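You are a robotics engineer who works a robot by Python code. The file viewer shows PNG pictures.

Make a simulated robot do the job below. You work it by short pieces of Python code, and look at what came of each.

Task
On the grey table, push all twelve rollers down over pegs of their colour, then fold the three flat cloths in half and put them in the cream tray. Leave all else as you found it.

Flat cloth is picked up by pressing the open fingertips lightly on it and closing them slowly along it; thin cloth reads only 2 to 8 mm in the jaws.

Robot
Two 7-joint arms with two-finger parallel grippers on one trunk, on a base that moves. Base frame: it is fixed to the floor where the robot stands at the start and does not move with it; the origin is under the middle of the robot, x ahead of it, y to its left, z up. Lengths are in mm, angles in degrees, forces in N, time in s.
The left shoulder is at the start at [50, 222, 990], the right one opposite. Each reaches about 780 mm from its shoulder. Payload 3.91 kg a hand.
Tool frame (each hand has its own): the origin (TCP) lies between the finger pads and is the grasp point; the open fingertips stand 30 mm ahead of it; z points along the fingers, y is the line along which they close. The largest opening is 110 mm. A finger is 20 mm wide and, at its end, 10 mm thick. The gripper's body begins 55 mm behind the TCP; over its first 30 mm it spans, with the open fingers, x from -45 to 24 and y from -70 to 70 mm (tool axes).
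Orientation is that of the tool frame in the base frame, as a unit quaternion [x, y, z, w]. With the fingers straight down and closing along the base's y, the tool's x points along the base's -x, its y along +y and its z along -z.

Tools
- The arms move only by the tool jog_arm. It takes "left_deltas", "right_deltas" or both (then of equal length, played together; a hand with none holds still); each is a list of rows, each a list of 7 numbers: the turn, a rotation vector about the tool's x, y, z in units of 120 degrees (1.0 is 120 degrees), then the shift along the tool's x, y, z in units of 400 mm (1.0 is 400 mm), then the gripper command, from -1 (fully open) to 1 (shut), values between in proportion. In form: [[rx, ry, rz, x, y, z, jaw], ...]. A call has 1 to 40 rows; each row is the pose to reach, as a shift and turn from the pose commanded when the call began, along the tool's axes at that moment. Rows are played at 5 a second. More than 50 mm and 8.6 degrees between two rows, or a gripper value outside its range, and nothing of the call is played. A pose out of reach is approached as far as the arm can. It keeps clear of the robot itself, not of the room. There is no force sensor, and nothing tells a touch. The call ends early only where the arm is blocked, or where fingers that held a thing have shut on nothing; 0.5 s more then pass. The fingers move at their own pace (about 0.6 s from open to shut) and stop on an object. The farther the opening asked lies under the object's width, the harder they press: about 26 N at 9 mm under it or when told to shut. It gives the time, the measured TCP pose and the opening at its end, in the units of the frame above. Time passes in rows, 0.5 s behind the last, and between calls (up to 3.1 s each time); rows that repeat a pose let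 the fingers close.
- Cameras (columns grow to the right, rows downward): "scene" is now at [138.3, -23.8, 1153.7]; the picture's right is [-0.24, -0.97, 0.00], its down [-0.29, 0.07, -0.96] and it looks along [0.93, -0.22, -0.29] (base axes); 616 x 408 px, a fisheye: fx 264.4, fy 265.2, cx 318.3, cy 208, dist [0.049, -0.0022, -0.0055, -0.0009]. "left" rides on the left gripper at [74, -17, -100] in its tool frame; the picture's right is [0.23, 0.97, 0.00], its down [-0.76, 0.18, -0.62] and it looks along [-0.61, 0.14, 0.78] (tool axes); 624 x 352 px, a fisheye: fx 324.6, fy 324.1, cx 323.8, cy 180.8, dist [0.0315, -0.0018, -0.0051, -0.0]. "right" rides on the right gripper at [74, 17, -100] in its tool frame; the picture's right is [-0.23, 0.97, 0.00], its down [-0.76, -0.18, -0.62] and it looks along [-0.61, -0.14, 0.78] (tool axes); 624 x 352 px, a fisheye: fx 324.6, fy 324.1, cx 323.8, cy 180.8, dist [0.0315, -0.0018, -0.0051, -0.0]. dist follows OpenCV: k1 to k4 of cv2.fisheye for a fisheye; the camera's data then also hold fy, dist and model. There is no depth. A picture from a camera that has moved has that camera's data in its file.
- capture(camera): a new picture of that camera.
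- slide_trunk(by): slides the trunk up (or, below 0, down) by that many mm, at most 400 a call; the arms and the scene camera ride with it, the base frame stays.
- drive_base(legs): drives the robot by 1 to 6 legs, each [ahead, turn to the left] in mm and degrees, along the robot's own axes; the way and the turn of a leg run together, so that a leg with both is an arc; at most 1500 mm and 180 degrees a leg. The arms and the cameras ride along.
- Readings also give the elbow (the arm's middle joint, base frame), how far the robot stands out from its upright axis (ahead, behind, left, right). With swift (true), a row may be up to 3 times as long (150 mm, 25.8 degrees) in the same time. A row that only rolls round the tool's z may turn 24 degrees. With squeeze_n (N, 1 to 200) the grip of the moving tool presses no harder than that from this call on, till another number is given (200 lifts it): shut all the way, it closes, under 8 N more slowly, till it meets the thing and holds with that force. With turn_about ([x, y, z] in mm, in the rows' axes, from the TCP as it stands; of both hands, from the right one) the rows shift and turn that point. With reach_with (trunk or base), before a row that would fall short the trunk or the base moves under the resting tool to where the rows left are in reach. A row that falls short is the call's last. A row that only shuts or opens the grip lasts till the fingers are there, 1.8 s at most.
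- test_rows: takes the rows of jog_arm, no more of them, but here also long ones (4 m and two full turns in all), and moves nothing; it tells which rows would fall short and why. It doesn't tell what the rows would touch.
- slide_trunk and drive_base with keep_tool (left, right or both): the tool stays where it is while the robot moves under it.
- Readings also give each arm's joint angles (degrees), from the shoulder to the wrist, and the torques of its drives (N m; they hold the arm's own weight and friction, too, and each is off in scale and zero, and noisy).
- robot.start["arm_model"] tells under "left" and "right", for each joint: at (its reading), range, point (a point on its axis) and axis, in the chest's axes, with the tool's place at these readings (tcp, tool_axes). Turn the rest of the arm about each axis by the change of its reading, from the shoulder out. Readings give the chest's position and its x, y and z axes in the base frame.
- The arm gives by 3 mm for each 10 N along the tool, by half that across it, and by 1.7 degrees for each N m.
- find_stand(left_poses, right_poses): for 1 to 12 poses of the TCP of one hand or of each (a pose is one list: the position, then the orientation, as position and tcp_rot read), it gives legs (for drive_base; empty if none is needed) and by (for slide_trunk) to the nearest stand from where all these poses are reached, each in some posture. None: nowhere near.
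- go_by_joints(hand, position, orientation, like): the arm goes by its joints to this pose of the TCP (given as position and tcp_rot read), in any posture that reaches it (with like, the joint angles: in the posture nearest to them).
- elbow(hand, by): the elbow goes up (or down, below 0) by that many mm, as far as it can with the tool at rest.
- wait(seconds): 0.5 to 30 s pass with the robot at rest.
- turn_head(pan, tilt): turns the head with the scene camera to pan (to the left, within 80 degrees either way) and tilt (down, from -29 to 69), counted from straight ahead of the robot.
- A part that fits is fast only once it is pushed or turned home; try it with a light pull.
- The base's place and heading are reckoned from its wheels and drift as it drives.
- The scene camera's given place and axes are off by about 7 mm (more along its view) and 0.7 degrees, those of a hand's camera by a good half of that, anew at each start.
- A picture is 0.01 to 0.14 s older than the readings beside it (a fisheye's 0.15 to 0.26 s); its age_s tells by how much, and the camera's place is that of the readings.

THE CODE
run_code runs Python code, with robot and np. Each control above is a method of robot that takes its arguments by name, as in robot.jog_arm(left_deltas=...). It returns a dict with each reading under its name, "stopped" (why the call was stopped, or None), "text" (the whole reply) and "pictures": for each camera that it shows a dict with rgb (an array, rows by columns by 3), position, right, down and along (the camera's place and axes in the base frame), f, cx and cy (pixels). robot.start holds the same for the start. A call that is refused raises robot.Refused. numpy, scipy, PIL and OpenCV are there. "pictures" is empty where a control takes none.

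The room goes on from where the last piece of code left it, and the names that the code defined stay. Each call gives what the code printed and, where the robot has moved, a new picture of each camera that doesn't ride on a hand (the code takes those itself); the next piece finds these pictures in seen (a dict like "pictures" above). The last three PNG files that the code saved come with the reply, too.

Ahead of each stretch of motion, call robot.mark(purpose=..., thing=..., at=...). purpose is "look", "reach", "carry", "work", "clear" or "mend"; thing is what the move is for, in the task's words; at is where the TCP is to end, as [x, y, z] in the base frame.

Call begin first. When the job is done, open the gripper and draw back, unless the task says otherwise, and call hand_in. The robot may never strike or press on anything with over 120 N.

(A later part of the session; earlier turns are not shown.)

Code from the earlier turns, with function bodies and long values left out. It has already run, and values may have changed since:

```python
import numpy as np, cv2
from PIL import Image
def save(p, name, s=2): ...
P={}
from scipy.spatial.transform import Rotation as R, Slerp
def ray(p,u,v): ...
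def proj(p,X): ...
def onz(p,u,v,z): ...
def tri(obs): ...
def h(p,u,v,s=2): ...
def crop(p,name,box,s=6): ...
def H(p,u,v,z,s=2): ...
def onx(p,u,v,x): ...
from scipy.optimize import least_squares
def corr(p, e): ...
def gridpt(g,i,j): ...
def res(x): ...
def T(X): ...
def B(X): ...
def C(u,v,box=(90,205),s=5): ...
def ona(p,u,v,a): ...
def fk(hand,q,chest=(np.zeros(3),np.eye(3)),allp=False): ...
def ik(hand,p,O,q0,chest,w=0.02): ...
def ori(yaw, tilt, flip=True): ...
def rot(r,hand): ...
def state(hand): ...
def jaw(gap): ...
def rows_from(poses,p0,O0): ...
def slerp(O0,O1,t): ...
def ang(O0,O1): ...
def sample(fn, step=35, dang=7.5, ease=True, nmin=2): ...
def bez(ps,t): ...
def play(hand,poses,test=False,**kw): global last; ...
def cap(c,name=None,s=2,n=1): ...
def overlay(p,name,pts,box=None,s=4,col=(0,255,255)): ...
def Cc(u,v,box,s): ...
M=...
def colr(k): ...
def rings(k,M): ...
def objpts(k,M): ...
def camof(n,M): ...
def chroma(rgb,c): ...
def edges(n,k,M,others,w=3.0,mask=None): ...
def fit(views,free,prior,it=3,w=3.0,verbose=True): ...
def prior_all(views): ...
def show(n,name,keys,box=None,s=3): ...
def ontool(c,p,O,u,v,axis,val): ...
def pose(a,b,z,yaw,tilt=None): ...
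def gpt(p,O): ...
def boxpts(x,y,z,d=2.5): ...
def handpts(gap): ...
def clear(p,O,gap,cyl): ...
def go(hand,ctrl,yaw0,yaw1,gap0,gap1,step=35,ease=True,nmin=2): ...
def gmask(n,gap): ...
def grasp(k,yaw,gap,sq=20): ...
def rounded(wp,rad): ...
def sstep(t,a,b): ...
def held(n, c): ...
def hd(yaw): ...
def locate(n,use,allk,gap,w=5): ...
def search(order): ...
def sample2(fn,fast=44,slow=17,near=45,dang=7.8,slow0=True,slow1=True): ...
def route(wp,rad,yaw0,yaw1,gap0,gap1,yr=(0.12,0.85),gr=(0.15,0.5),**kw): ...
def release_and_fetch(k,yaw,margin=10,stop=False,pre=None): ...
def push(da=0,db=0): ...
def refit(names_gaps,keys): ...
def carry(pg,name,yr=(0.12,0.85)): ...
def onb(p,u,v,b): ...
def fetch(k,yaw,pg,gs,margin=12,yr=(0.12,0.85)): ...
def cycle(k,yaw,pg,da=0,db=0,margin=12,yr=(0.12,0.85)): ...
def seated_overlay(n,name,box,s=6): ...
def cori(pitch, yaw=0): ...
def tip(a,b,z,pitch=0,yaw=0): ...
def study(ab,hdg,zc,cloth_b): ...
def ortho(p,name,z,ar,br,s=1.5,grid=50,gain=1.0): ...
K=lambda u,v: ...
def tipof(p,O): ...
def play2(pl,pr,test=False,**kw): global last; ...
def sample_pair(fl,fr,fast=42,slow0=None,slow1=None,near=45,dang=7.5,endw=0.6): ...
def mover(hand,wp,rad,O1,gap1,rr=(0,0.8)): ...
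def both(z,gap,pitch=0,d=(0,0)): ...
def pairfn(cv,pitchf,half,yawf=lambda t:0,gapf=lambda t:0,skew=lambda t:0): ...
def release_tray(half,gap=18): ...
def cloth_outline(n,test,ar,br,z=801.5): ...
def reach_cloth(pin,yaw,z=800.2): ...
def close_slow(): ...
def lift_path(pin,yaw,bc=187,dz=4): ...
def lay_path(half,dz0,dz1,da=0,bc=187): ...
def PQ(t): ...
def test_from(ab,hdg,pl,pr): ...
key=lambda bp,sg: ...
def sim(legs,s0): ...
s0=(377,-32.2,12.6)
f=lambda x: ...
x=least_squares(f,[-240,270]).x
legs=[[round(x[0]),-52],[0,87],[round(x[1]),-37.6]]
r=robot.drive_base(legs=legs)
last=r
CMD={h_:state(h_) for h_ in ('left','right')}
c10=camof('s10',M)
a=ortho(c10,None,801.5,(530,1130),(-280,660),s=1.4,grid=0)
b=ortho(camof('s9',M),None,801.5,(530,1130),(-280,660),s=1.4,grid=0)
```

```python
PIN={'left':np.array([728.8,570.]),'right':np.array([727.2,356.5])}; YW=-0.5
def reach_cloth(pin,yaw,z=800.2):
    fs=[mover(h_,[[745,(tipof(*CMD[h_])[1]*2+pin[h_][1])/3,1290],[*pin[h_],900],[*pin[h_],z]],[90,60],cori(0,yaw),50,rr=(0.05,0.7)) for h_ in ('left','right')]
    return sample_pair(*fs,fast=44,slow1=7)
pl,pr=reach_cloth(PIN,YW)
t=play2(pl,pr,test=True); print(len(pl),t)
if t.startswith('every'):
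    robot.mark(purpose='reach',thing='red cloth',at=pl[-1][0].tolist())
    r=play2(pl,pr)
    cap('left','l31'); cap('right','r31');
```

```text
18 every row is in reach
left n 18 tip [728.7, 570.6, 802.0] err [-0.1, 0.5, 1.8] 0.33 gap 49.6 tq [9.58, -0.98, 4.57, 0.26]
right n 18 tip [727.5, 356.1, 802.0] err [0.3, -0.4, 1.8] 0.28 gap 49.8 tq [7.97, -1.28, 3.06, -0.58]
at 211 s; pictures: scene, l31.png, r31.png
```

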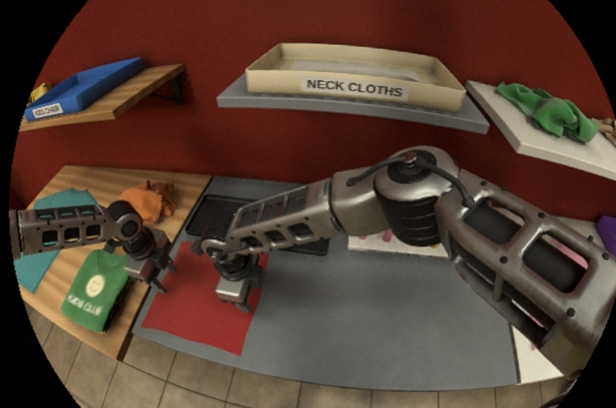

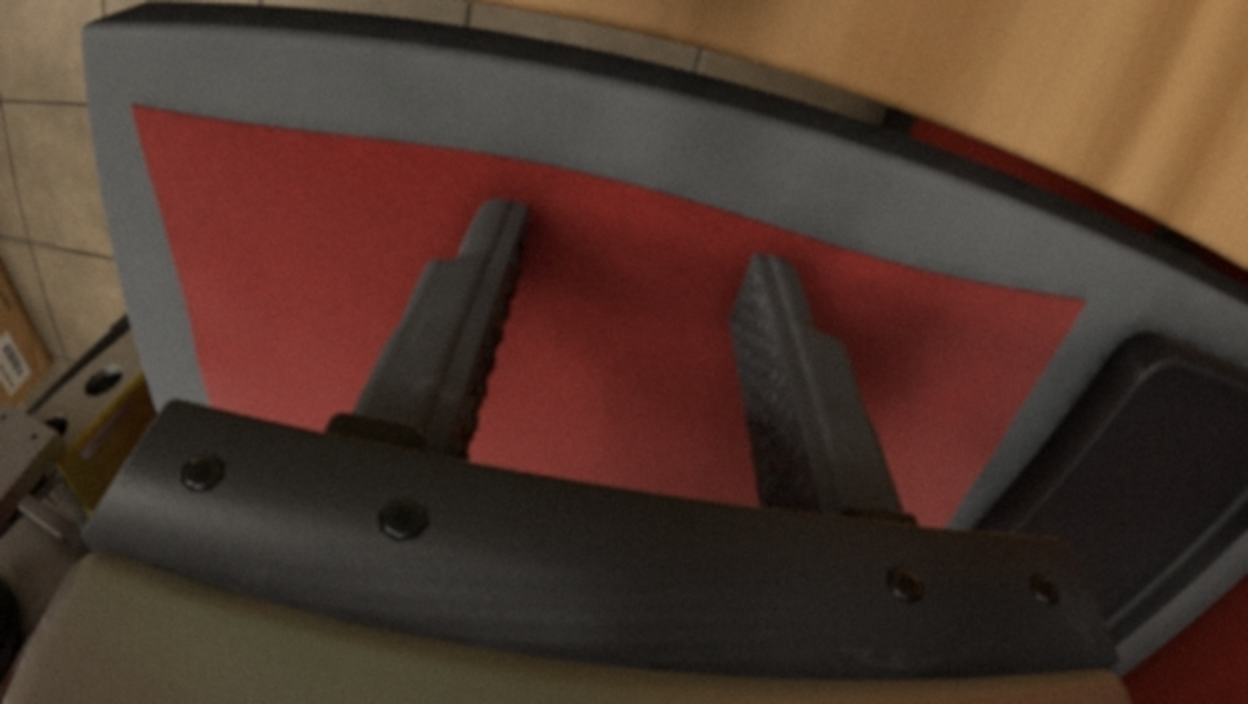

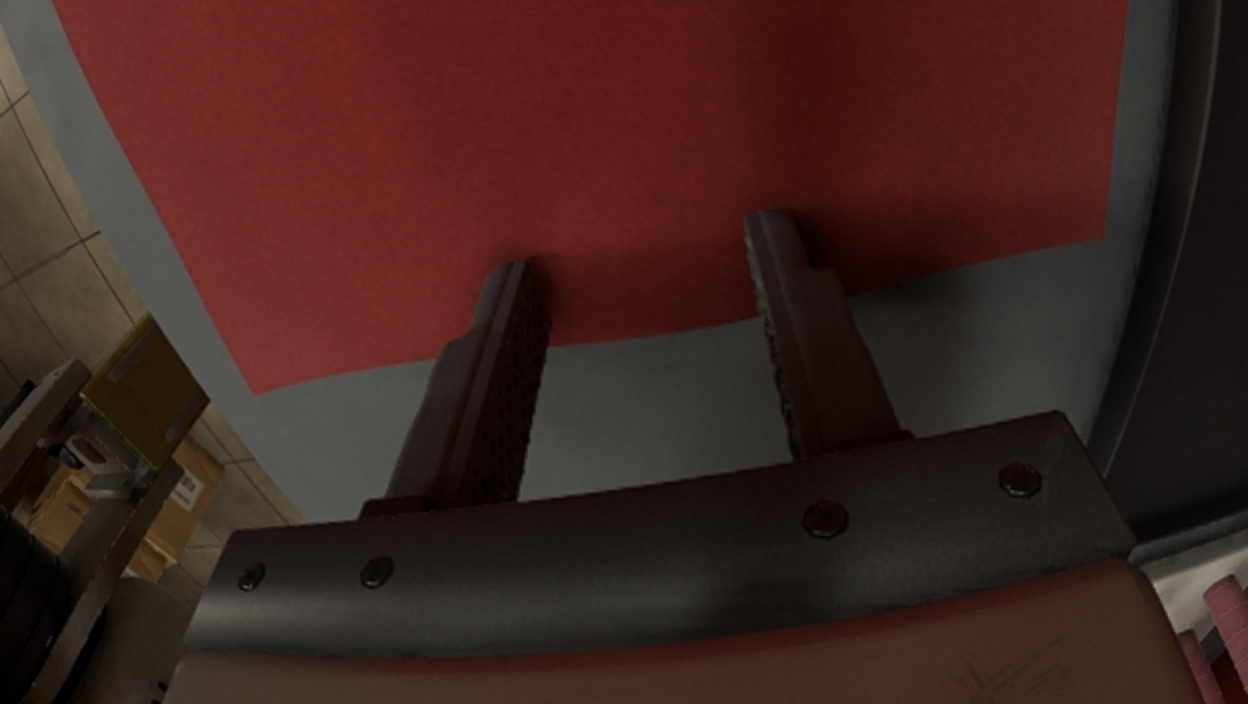

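```python
robot.mark(purpose='work',thing='red cloth',at=CMD['left'][0].tolist())
r=close_slow()
cap('left','l32',s=1); P['r32']=cap('right')
if min(r['left_finger_gap'],r['right_finger_gap'])>1.8:
    (pl,pr),HALF=lift_path(PIN,YW,bc=177,dz=8)
    t=play2(pl,pr,test=True); print(len(pl),t,HALF)
    if t.startswith('every'):
        robot.mark(purpose='carry',thing='red cloth',at=pl[-1][0].tolist())
        r=play2(pl,pr)
        cap('left','l33'); cap('right','r33')
```

```text
left n 8 tip [729.6, 570.0, 802.0] err [0.8, -0.0, 1.8] 0.12 gap 2.5 tq [9.68, -0.06, 4.16, 0.33]
right n 8 tip [726.4, 356.4, 801.8] err [-0.8, -0.2, 1.6] 0.17 gap 2.5 tq [8.54, -0.76, 2.83, -0.84]
28 every row is in reach 106.75299761599203
left n 28 tip [1060.0, 284.2, 1334.3] err [-0.0, 0.3, 0.3] 0.39 gap 2.5 tq [17.61, 0.84, 4.18, -2.23]
right n 28 tip [1059.5, 70.9, 1334.3] err [-0.4, 0.7, 0.4] 0.25 gap 2.5 tq [11.13, 0.06, 4.54, -3.25]
at 221 s; pictures: scene, l32.png, l33.png, r33.png
```

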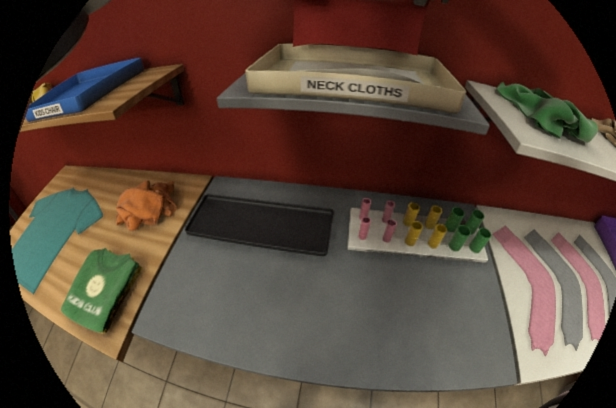

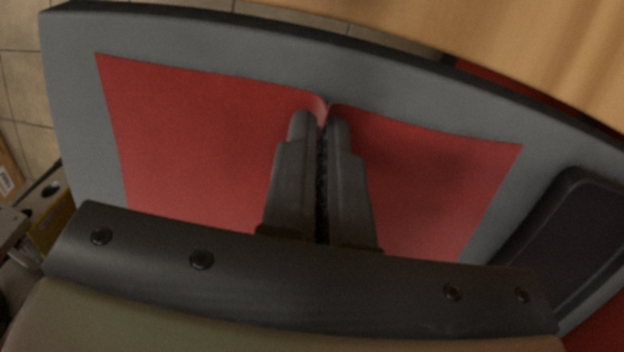

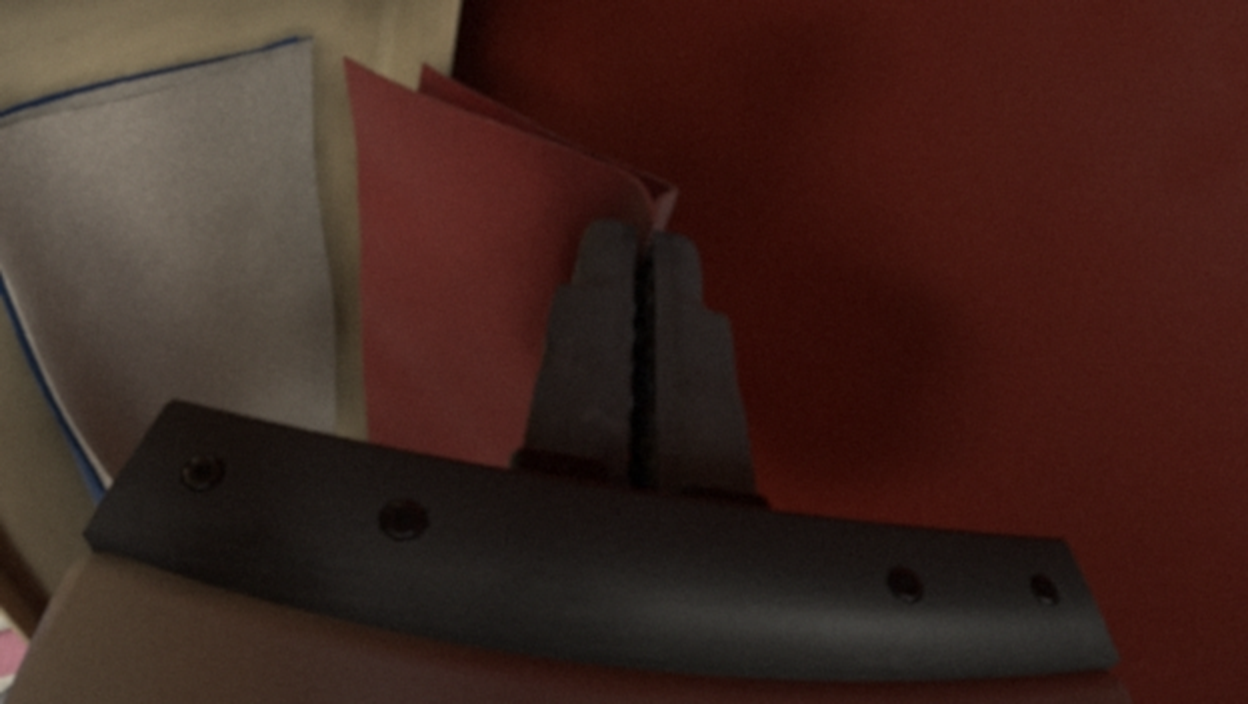

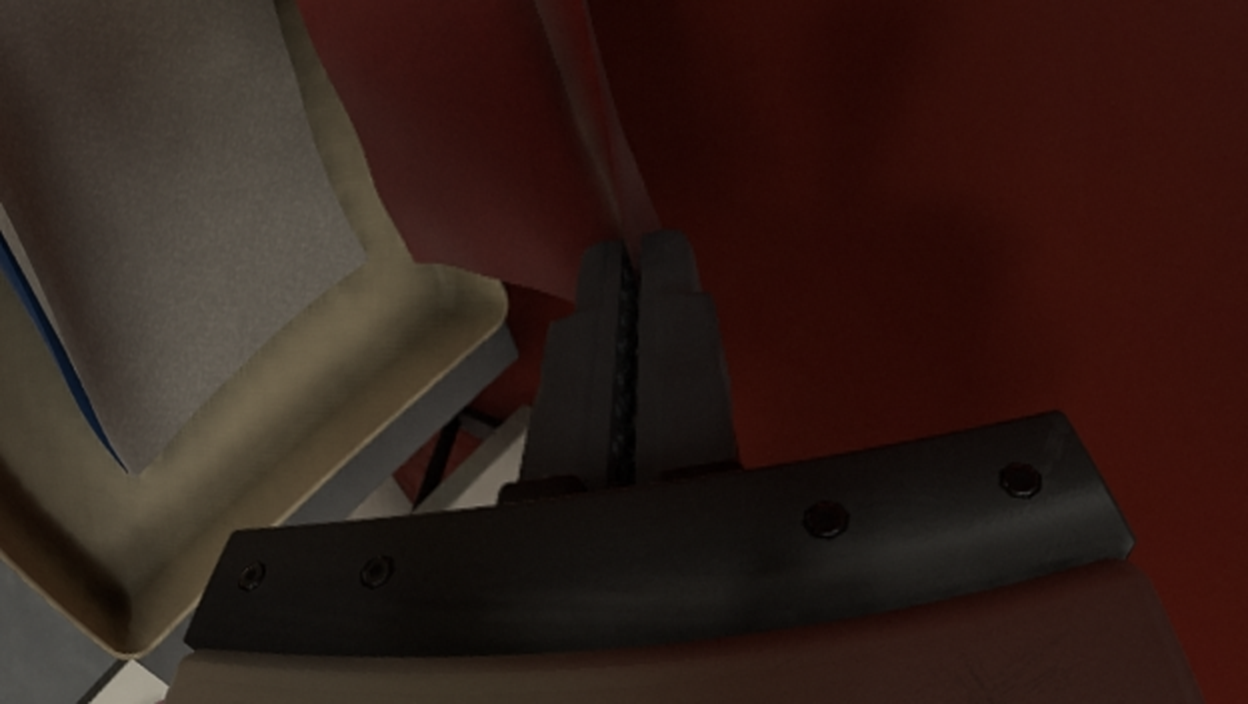

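```python
s0=(tipof(*CMD['left'])+tipof(*CMD['right']))/2; bc=177
wp=[s0,[1053,bc,1309],[1027,bc,1294],[989,bc,1262],[955,bc,1232],[937,bc,1211]]
fl,fr=pairfn(rounded(wp,[12,15,20,15]),lambda t:55-23*sstep(t,0.2,0.95),HALF)
pl,pr=sample_pair(fl,fr,fast=15,slow1=9,near=20)
t=play2(pl,pr,test=True); print(t)
if t.startswith('every'):
    robot.mark(purpose='carry',thing='red cloth',at=pl[-1][0].tolist())
    r=play2(pl,pr)
    cap('left','l34'); cap('right','r34');
```

```text
every row is in reach
left n 13 tip [936.5, 283.8, 1211.0] err [-0.5, 0.1, -0.0] 0.11 gap 2.5 tq [15.3, -0.42, 5.4, -3.34]
right n 13 tip [936.6, 70.5, 1211.2] err [-0.4, 0.2, 0.3] 0.13 gap 2.5 tq [8.88, -0.3, 4.13, -3.76]
at 224 s; pictures: scene, l34.png, r34.png
```

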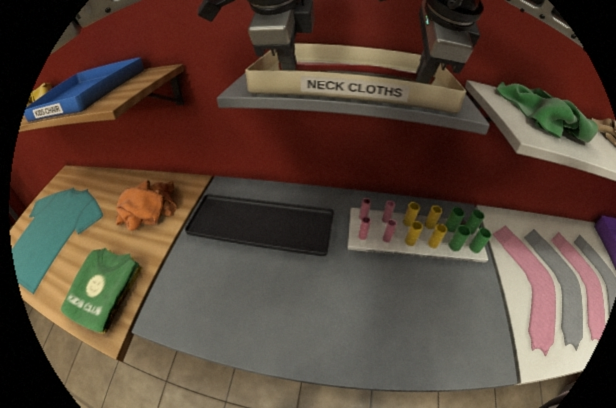

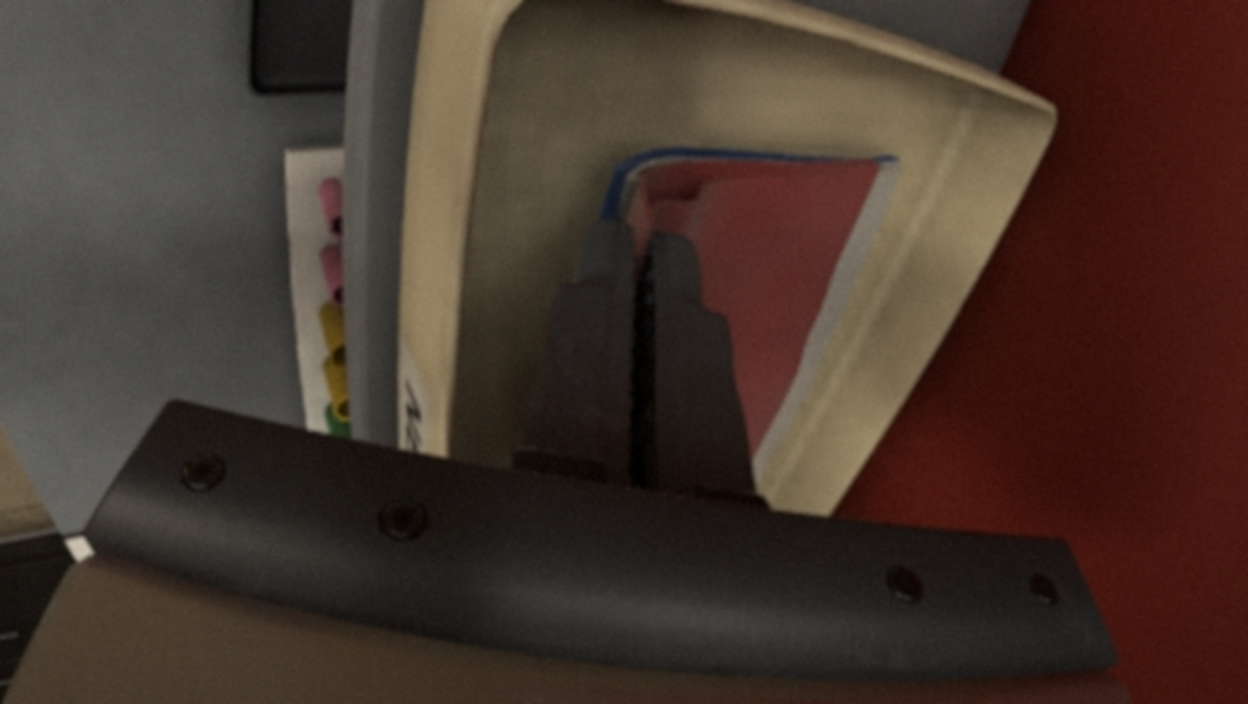

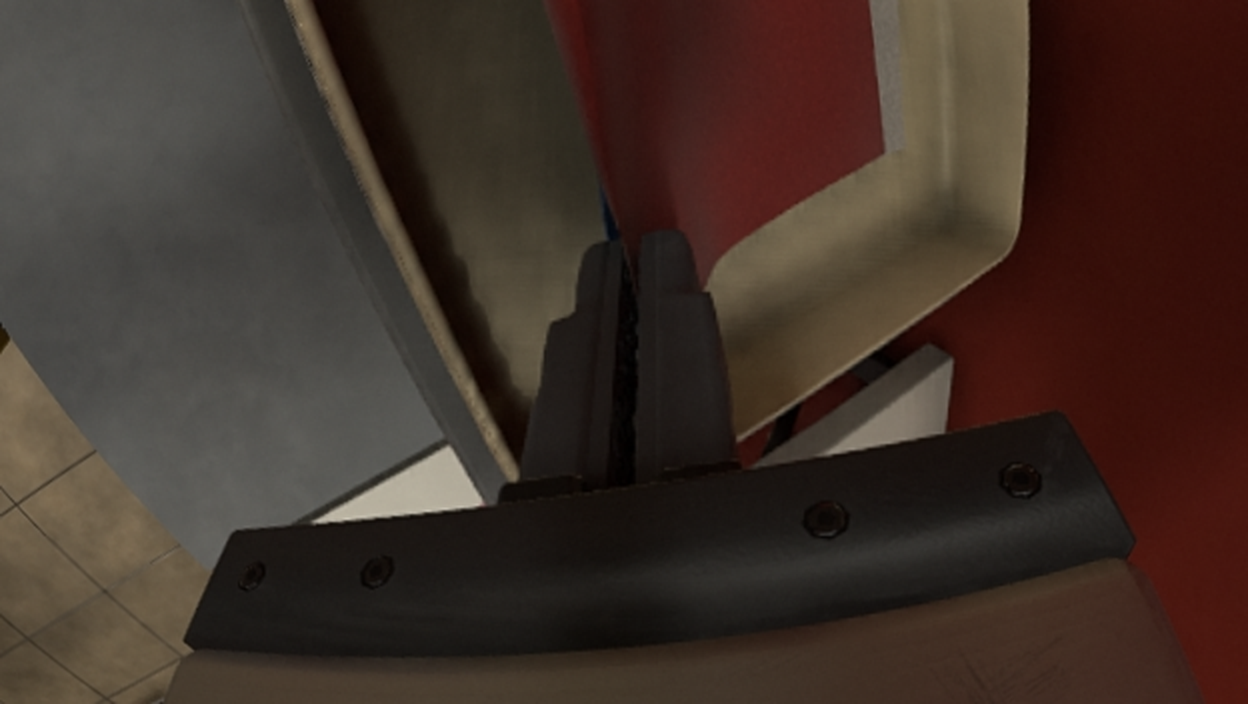

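```python
s0=(tipof(*CMD['left'])+tipof(*CMD['right']))/2
fl,fr=pairfn(lambda t:s0,lambda t:32,HALF,gapf=lambda t:18); pl,pr=[fl(0)],[fr(0)]
fl,fr=pairfn(rounded([s0,s0+[-14,0,21],s0+[-40,0,70],[878,s0[1],1315]],[10,20]),lambda t:32+6*sstep(t,.4,1),HALF,gapf=lambda t:18+32*sstep(t,0.45,0.9))
a,b=sample_pair(fl,fr,fast=30,slow0=9,near=30); pl+=a; pr+=b
robot.mark(purpose='clear',thing='red cloth',at=pl[-1][0].tolist())
r=play2(pl,pr)
P['l35']=cap('left',n=3); P['r35']=cap('right',n=3); P['s11']=cap('scene',n=5)
ortho(camof('l35',M),'c1.png',1194,(880,1110),(0,360),s=3.5,gain=0.8);
crop(P['s11'],'c2.png',(230,20,490,130),5); save(P['r35'],'r35.png')
```

```text
left n 8 tip [878.0, 284.4, 1315.4] err [-0.1, 0.6, 0.4] 0.16 gap 49.8 tq [12.61, -1.51, 4.72, -4.13]
right n 8 tip [877.2, 70.3, 1315.6] err [-0.8, -0.1, 0.6] 0.27 gap 49.8 tq [7.31, -0.75, 3.13, -5.55]
at 227 s; pictures: scene, c1.png, c2.png, r35.png
```

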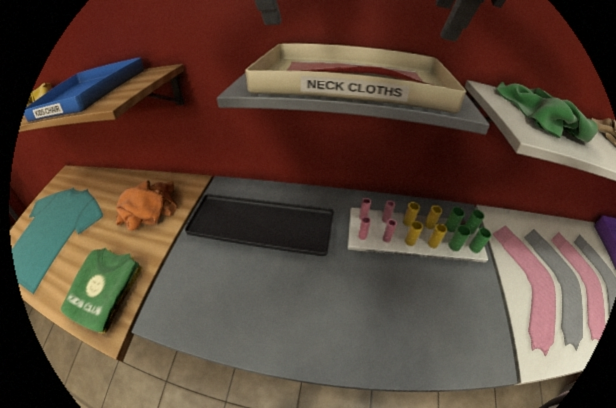

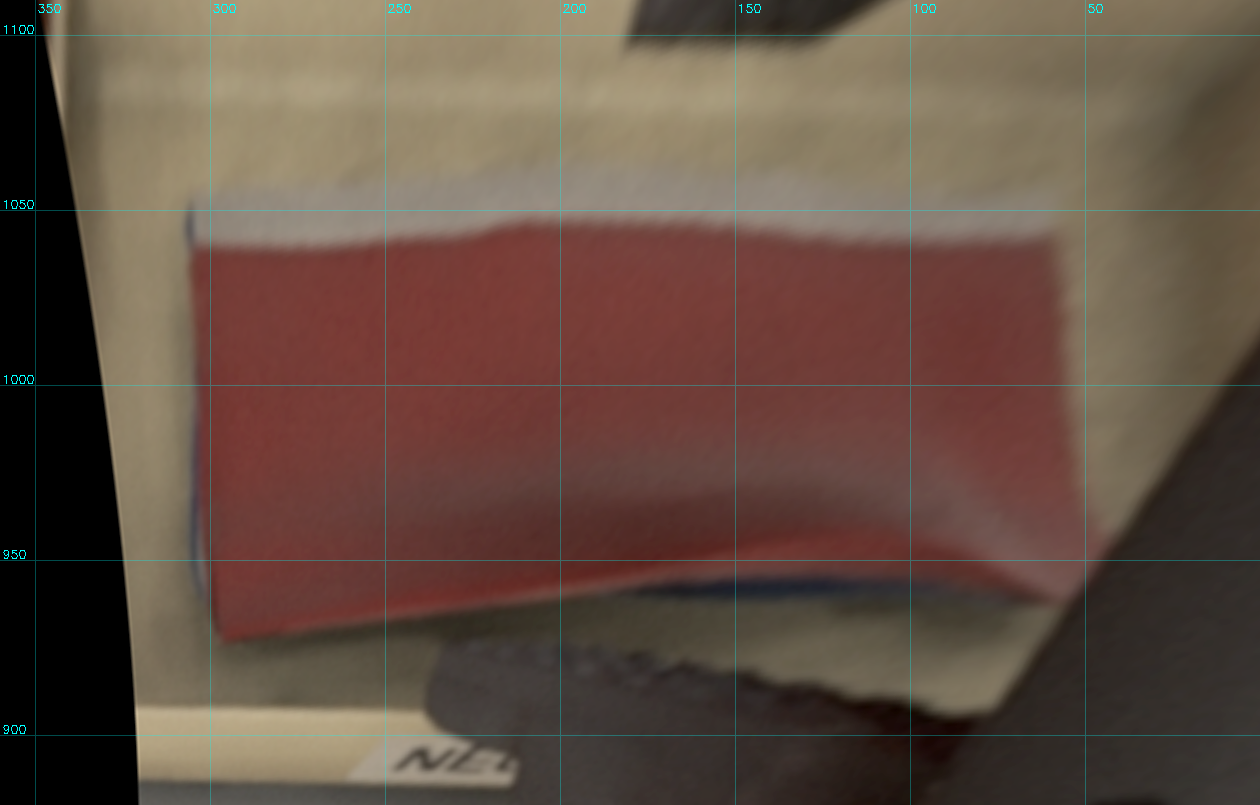

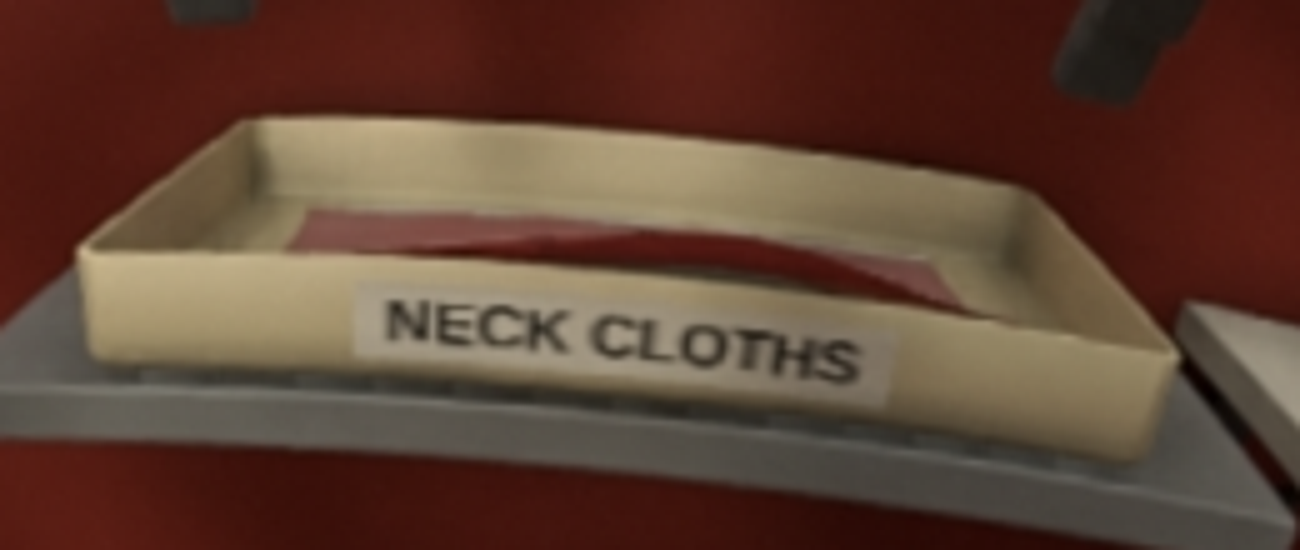

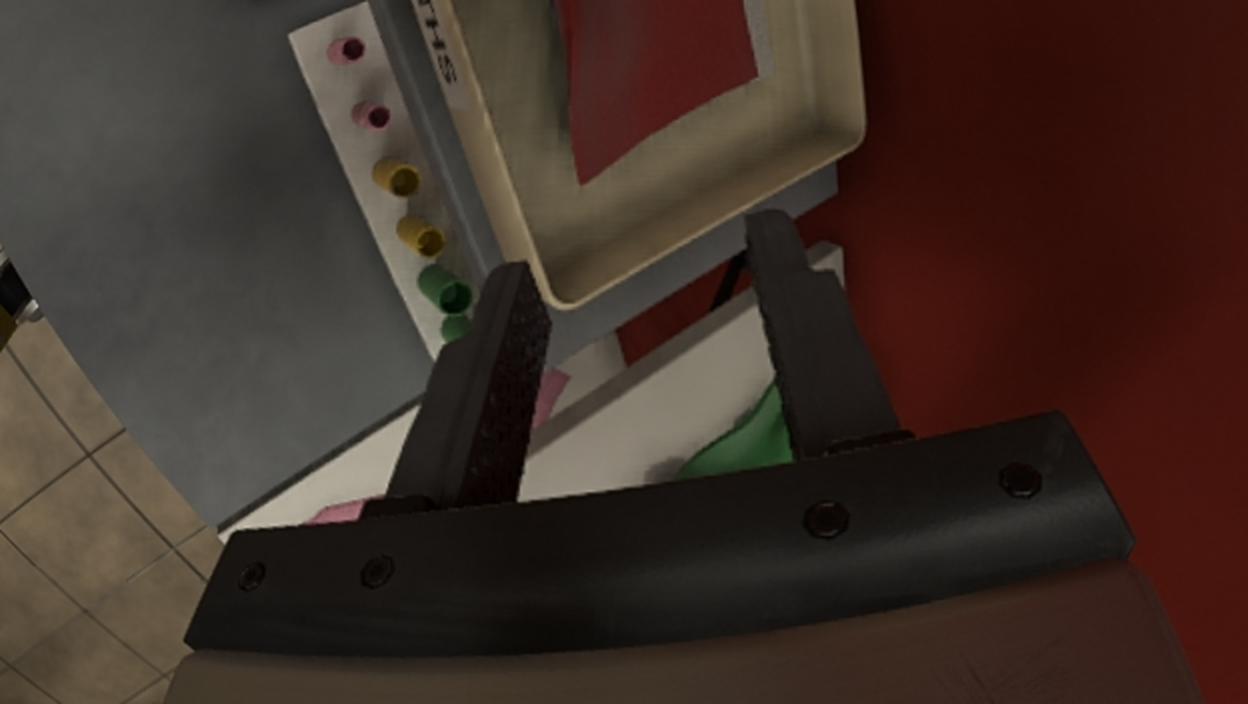

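```python
c11=camof('s11',M); cl=camof('l35',M); o=T(cl['position'])
for a,b in [(957,110),(952,150),(944,200),(938,250)]:
    X=np.array([a,b,1194.])
    print([(np.round(o+(X-o)*(z-o[2])/(1194-o[2])).tolist(),np.round((proj(c11,B(o+(X-o)*(z-o[2])/(1194-o[2])))-[230,20]+.5)*5).tolist()) for z in (1206,1214,1222,1230)])
crop(P['l35'],'c1.png',(240,0,420,250),4); crop(P['s11'],'c2.png',(335,185,505,275),7)
```

```text
[([948.0, 124.0, 1206.0], [788.0, 285.0]), ([941.0, 133.0, 1214.0], [764.0, 264.0]), ([935.0, 142.0, 1222.0], [740.0, 243.0]), ([929.0, 152.0, 1230.0], [715.0, 220.0])]
[([943.0, 162.0, 1206.0], [674.0, 276.0]), ([937.0, 169.0, 1214.0], [653.0, 256.0]), ([931.0, 177.0, 1222.0], [630.0, 235.0]), ([924.0, 185.0, 1230.0], [607.0, 214.0])]
[([935.0, 209.0, 1206.0], [528.0, 271.0]), ([929.0, 215.0, 1214.0], [509.0, 251.0]), ([924.0, 221.0, 1222.0], [489.0, 231.0]), ([918.0, 227.0, 1230.0], [468.0, 210.0])]
[([930.0, 256.0, 1206.0], [379.0, 269.0]), ([924.0, 260.0, 1214.0], [364.0, 249.0]), ([918.0, 264.0, 1222.0], [347.0, 230.0]), ([913.0, 268.0, 1230.0], [330.0, 209.0])]
at 227 s; pictures: c1.png, c2.png
```

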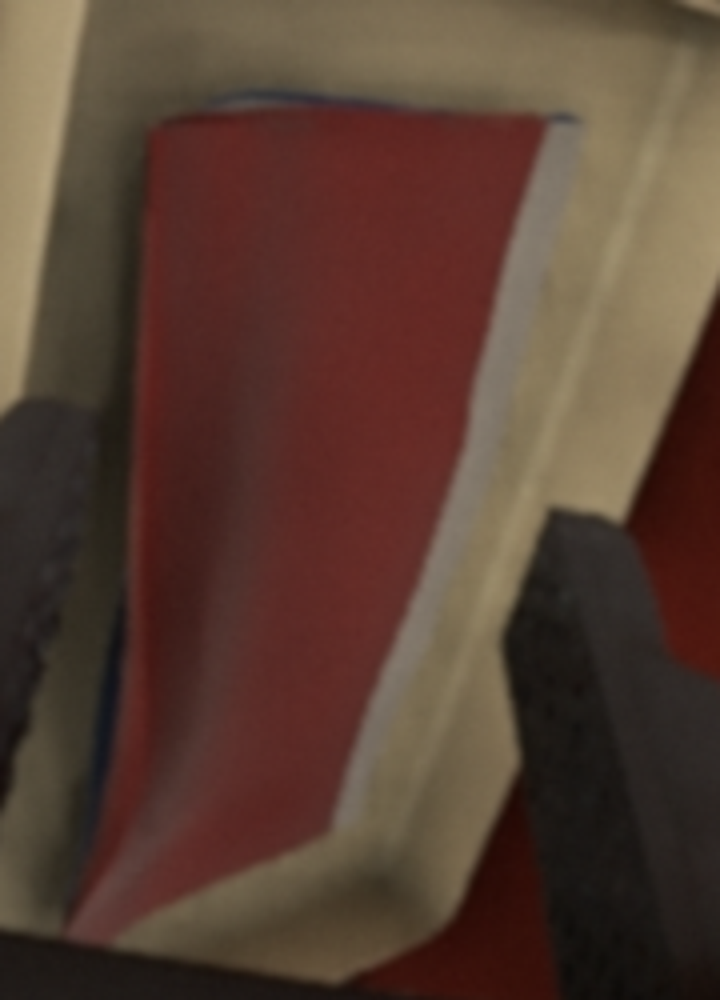

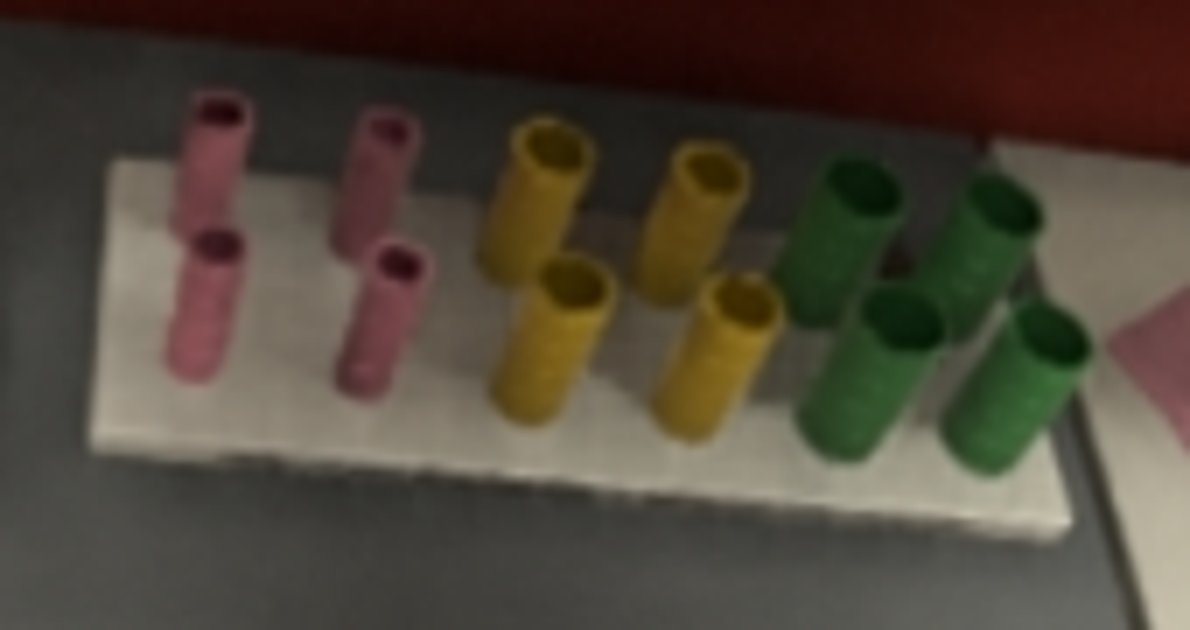

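```python
pL,OL=CMD['left']; pR,OR=CMD['right']; tl=tipof(pL,OL); tr=tipof(pR,OR)
def fl(t):
    u=sstep(t,-0.2,0.7) if t>0 else sstep(0,-0.2,0.7); u=(u-sstep(0,-0.2,0.7))/(1-sstep(0,-0.2,0.7))
    return (*tip(*(tl+(np.array([770,335,1305])-tl)*u),38),50+60*u)
cv=rounded([tr,[958,152,1250],[955,152,1212],[946,152,1199]],[35,8])
fr=lambda t:(*tip(*cv(t),38-10*sstep(t,0,.7)),50-38*sstep(t,0,.6))
pl,pr=sample_pair(fl,fr,fast=32,slow1=9,near=40)
n1=len(pr)
cv2_=rounded([[946,152,1199],[943,152,1240],[877,110,1315]],[25])
fr2=lambda t:(*tip(*cv2_(t),28+10*sstep(t,.3,1)),12+98*sstep(t,.45,1))
up=sample_pair(fr2,fr2,fast=32,slow0=12,near=25)[0]
pr+=up; pl+=[pl[-1]]*len(up)
t=play2(pl,pr,test=True); print(t,n1,len(up))
if t.startswith('every'):
    robot.mark(purpose='work',thing='folded cloths',at=pr[n1-1][0].tolist())
    r=play2(pl,pr)
    P['r36']=cap('right',n=3); P['s12']=cap('scene',n=5); P['l36']=cap('left',n=3)
    crop(P['s12'],'c2.png',(230,20,490,130),5); save(P['r36'],'r36.png'); save(P['l36'],'l36.png')
```

```text
every row is in reach 10 7
left n 17 tip [770.0, 335.1, 1305.1] err [0.0, 0.2, 0.2] 0.21 gap 109.8 tq [10.04, -3.9, 4.54, -4.72]
right n 17 tip [876.3, 110.1, 1315.9] err [-0.8, -0.0, 0.9] 0.32 gap 110.0 tq [8.07, -0.45, 3.9, -5.67]
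at 231 s; pictures: scene, c2.png, r36.png, l36.png
```

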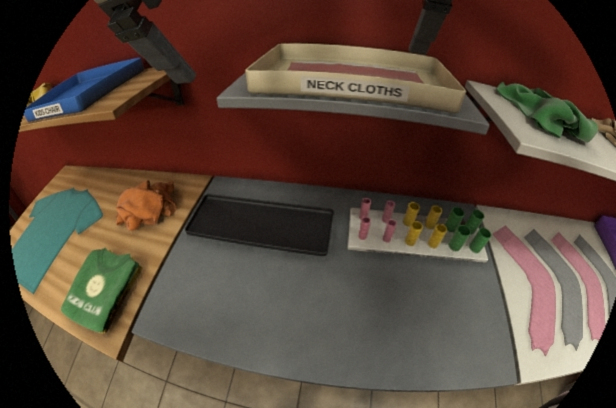

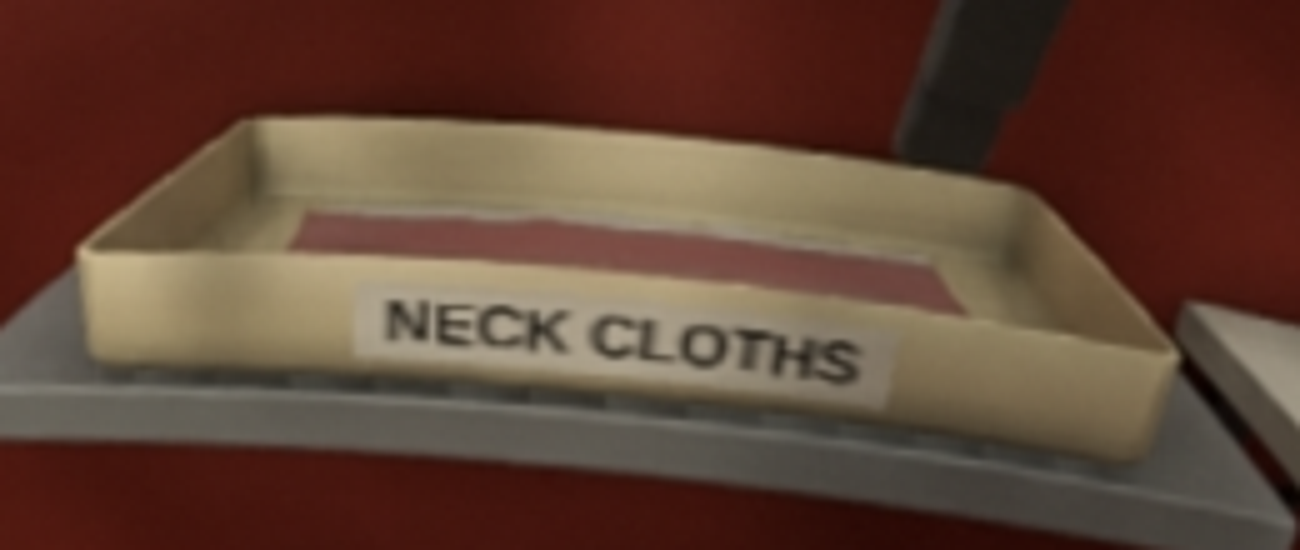

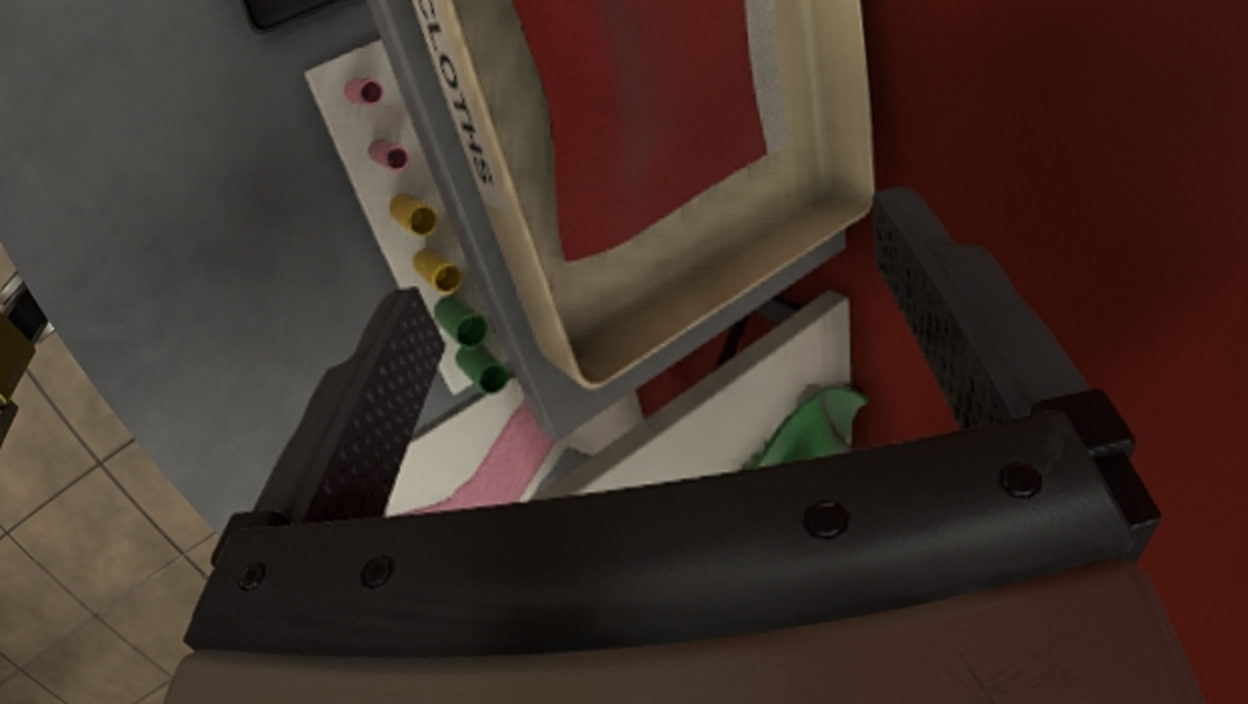

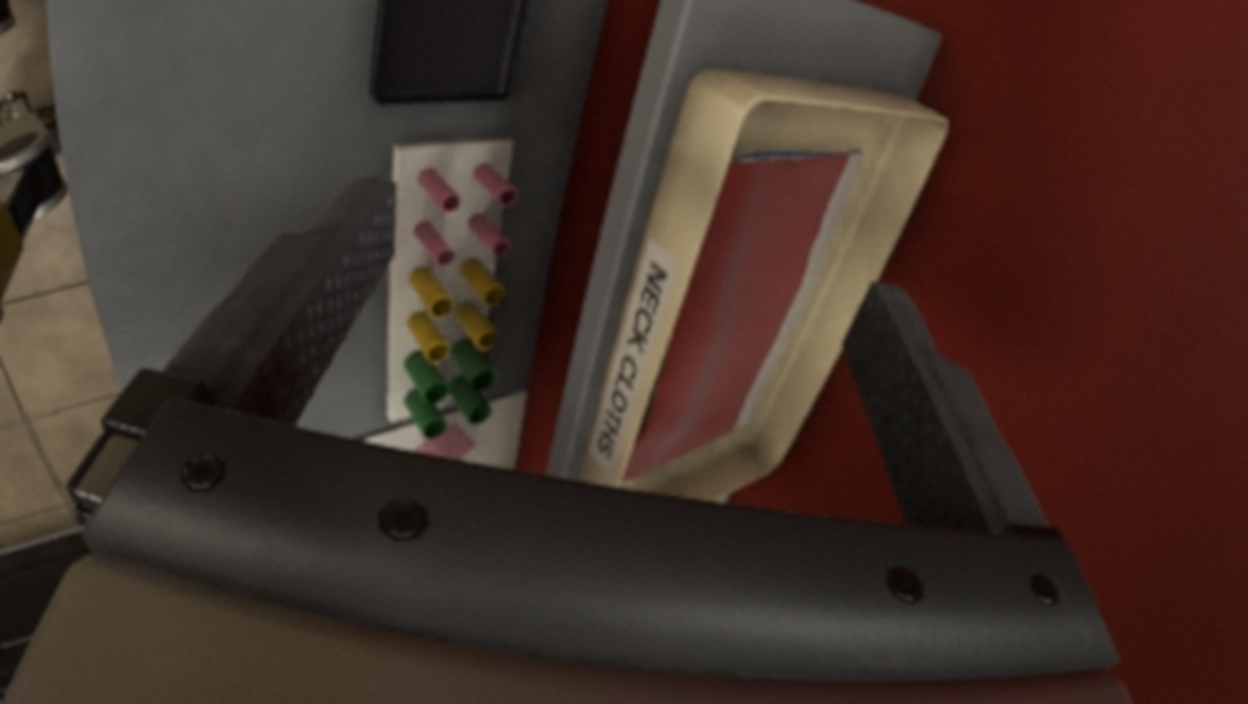

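```python
tr=tipof(*CMD['right'])
fr=lambda t:(*tip(*(tr+(np.array([780,50,1320])-tr)*t),38),110)
ps=sample_pair(fr,fr,fast=35)[0]
robot.mark(purpose='clear',thing='cream tray',at=ps[-1][0].tolist())
r=play('right',ps)
cap('scene','s13',n=5)
ortho(camof('r36',M),'c1.png',1196,(880,1110),(0,260),s=3,gain=0.7);
```

```text
right n 4 T [761.0, 50.2, 1344.2] err [-0.6, 0.2, 0.6] 0.24 gap 110.0 elbow [633.0, -223.0, 1400.0]
at 232 s; pictures: scene, s13.png, c1.png
```

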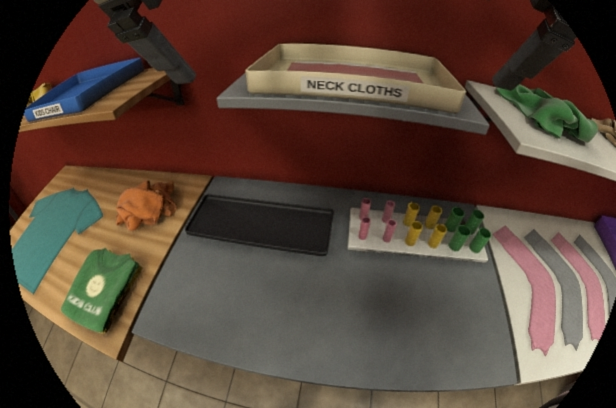

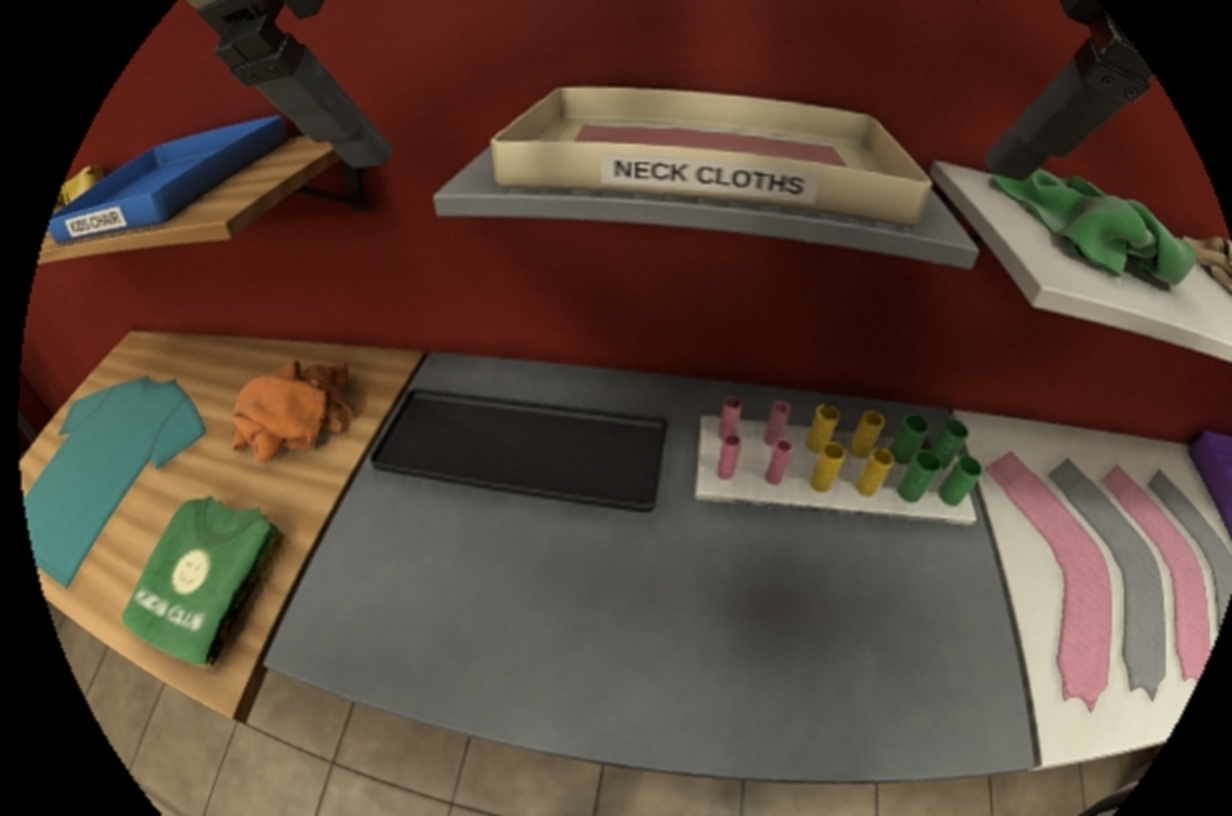

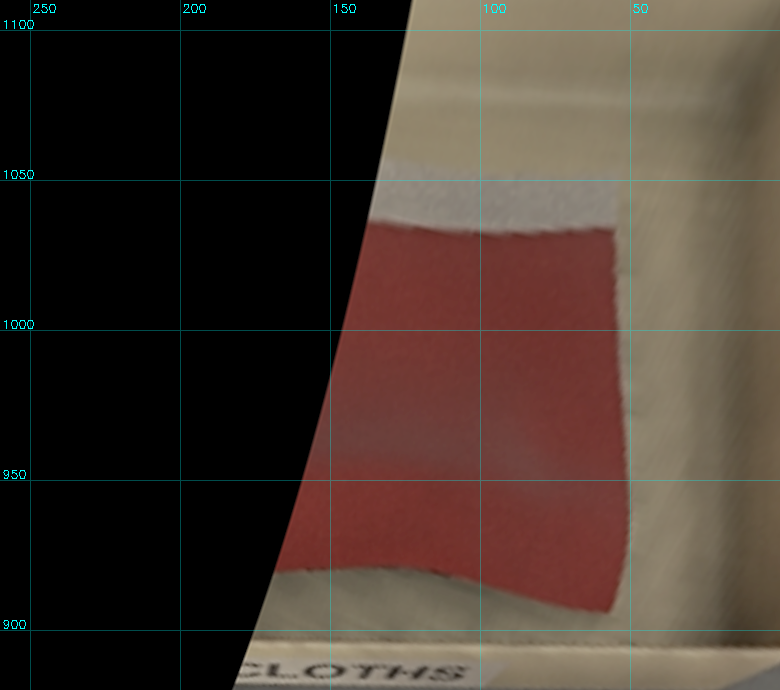

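Request:
hand_in()

```text
Handed in.
```

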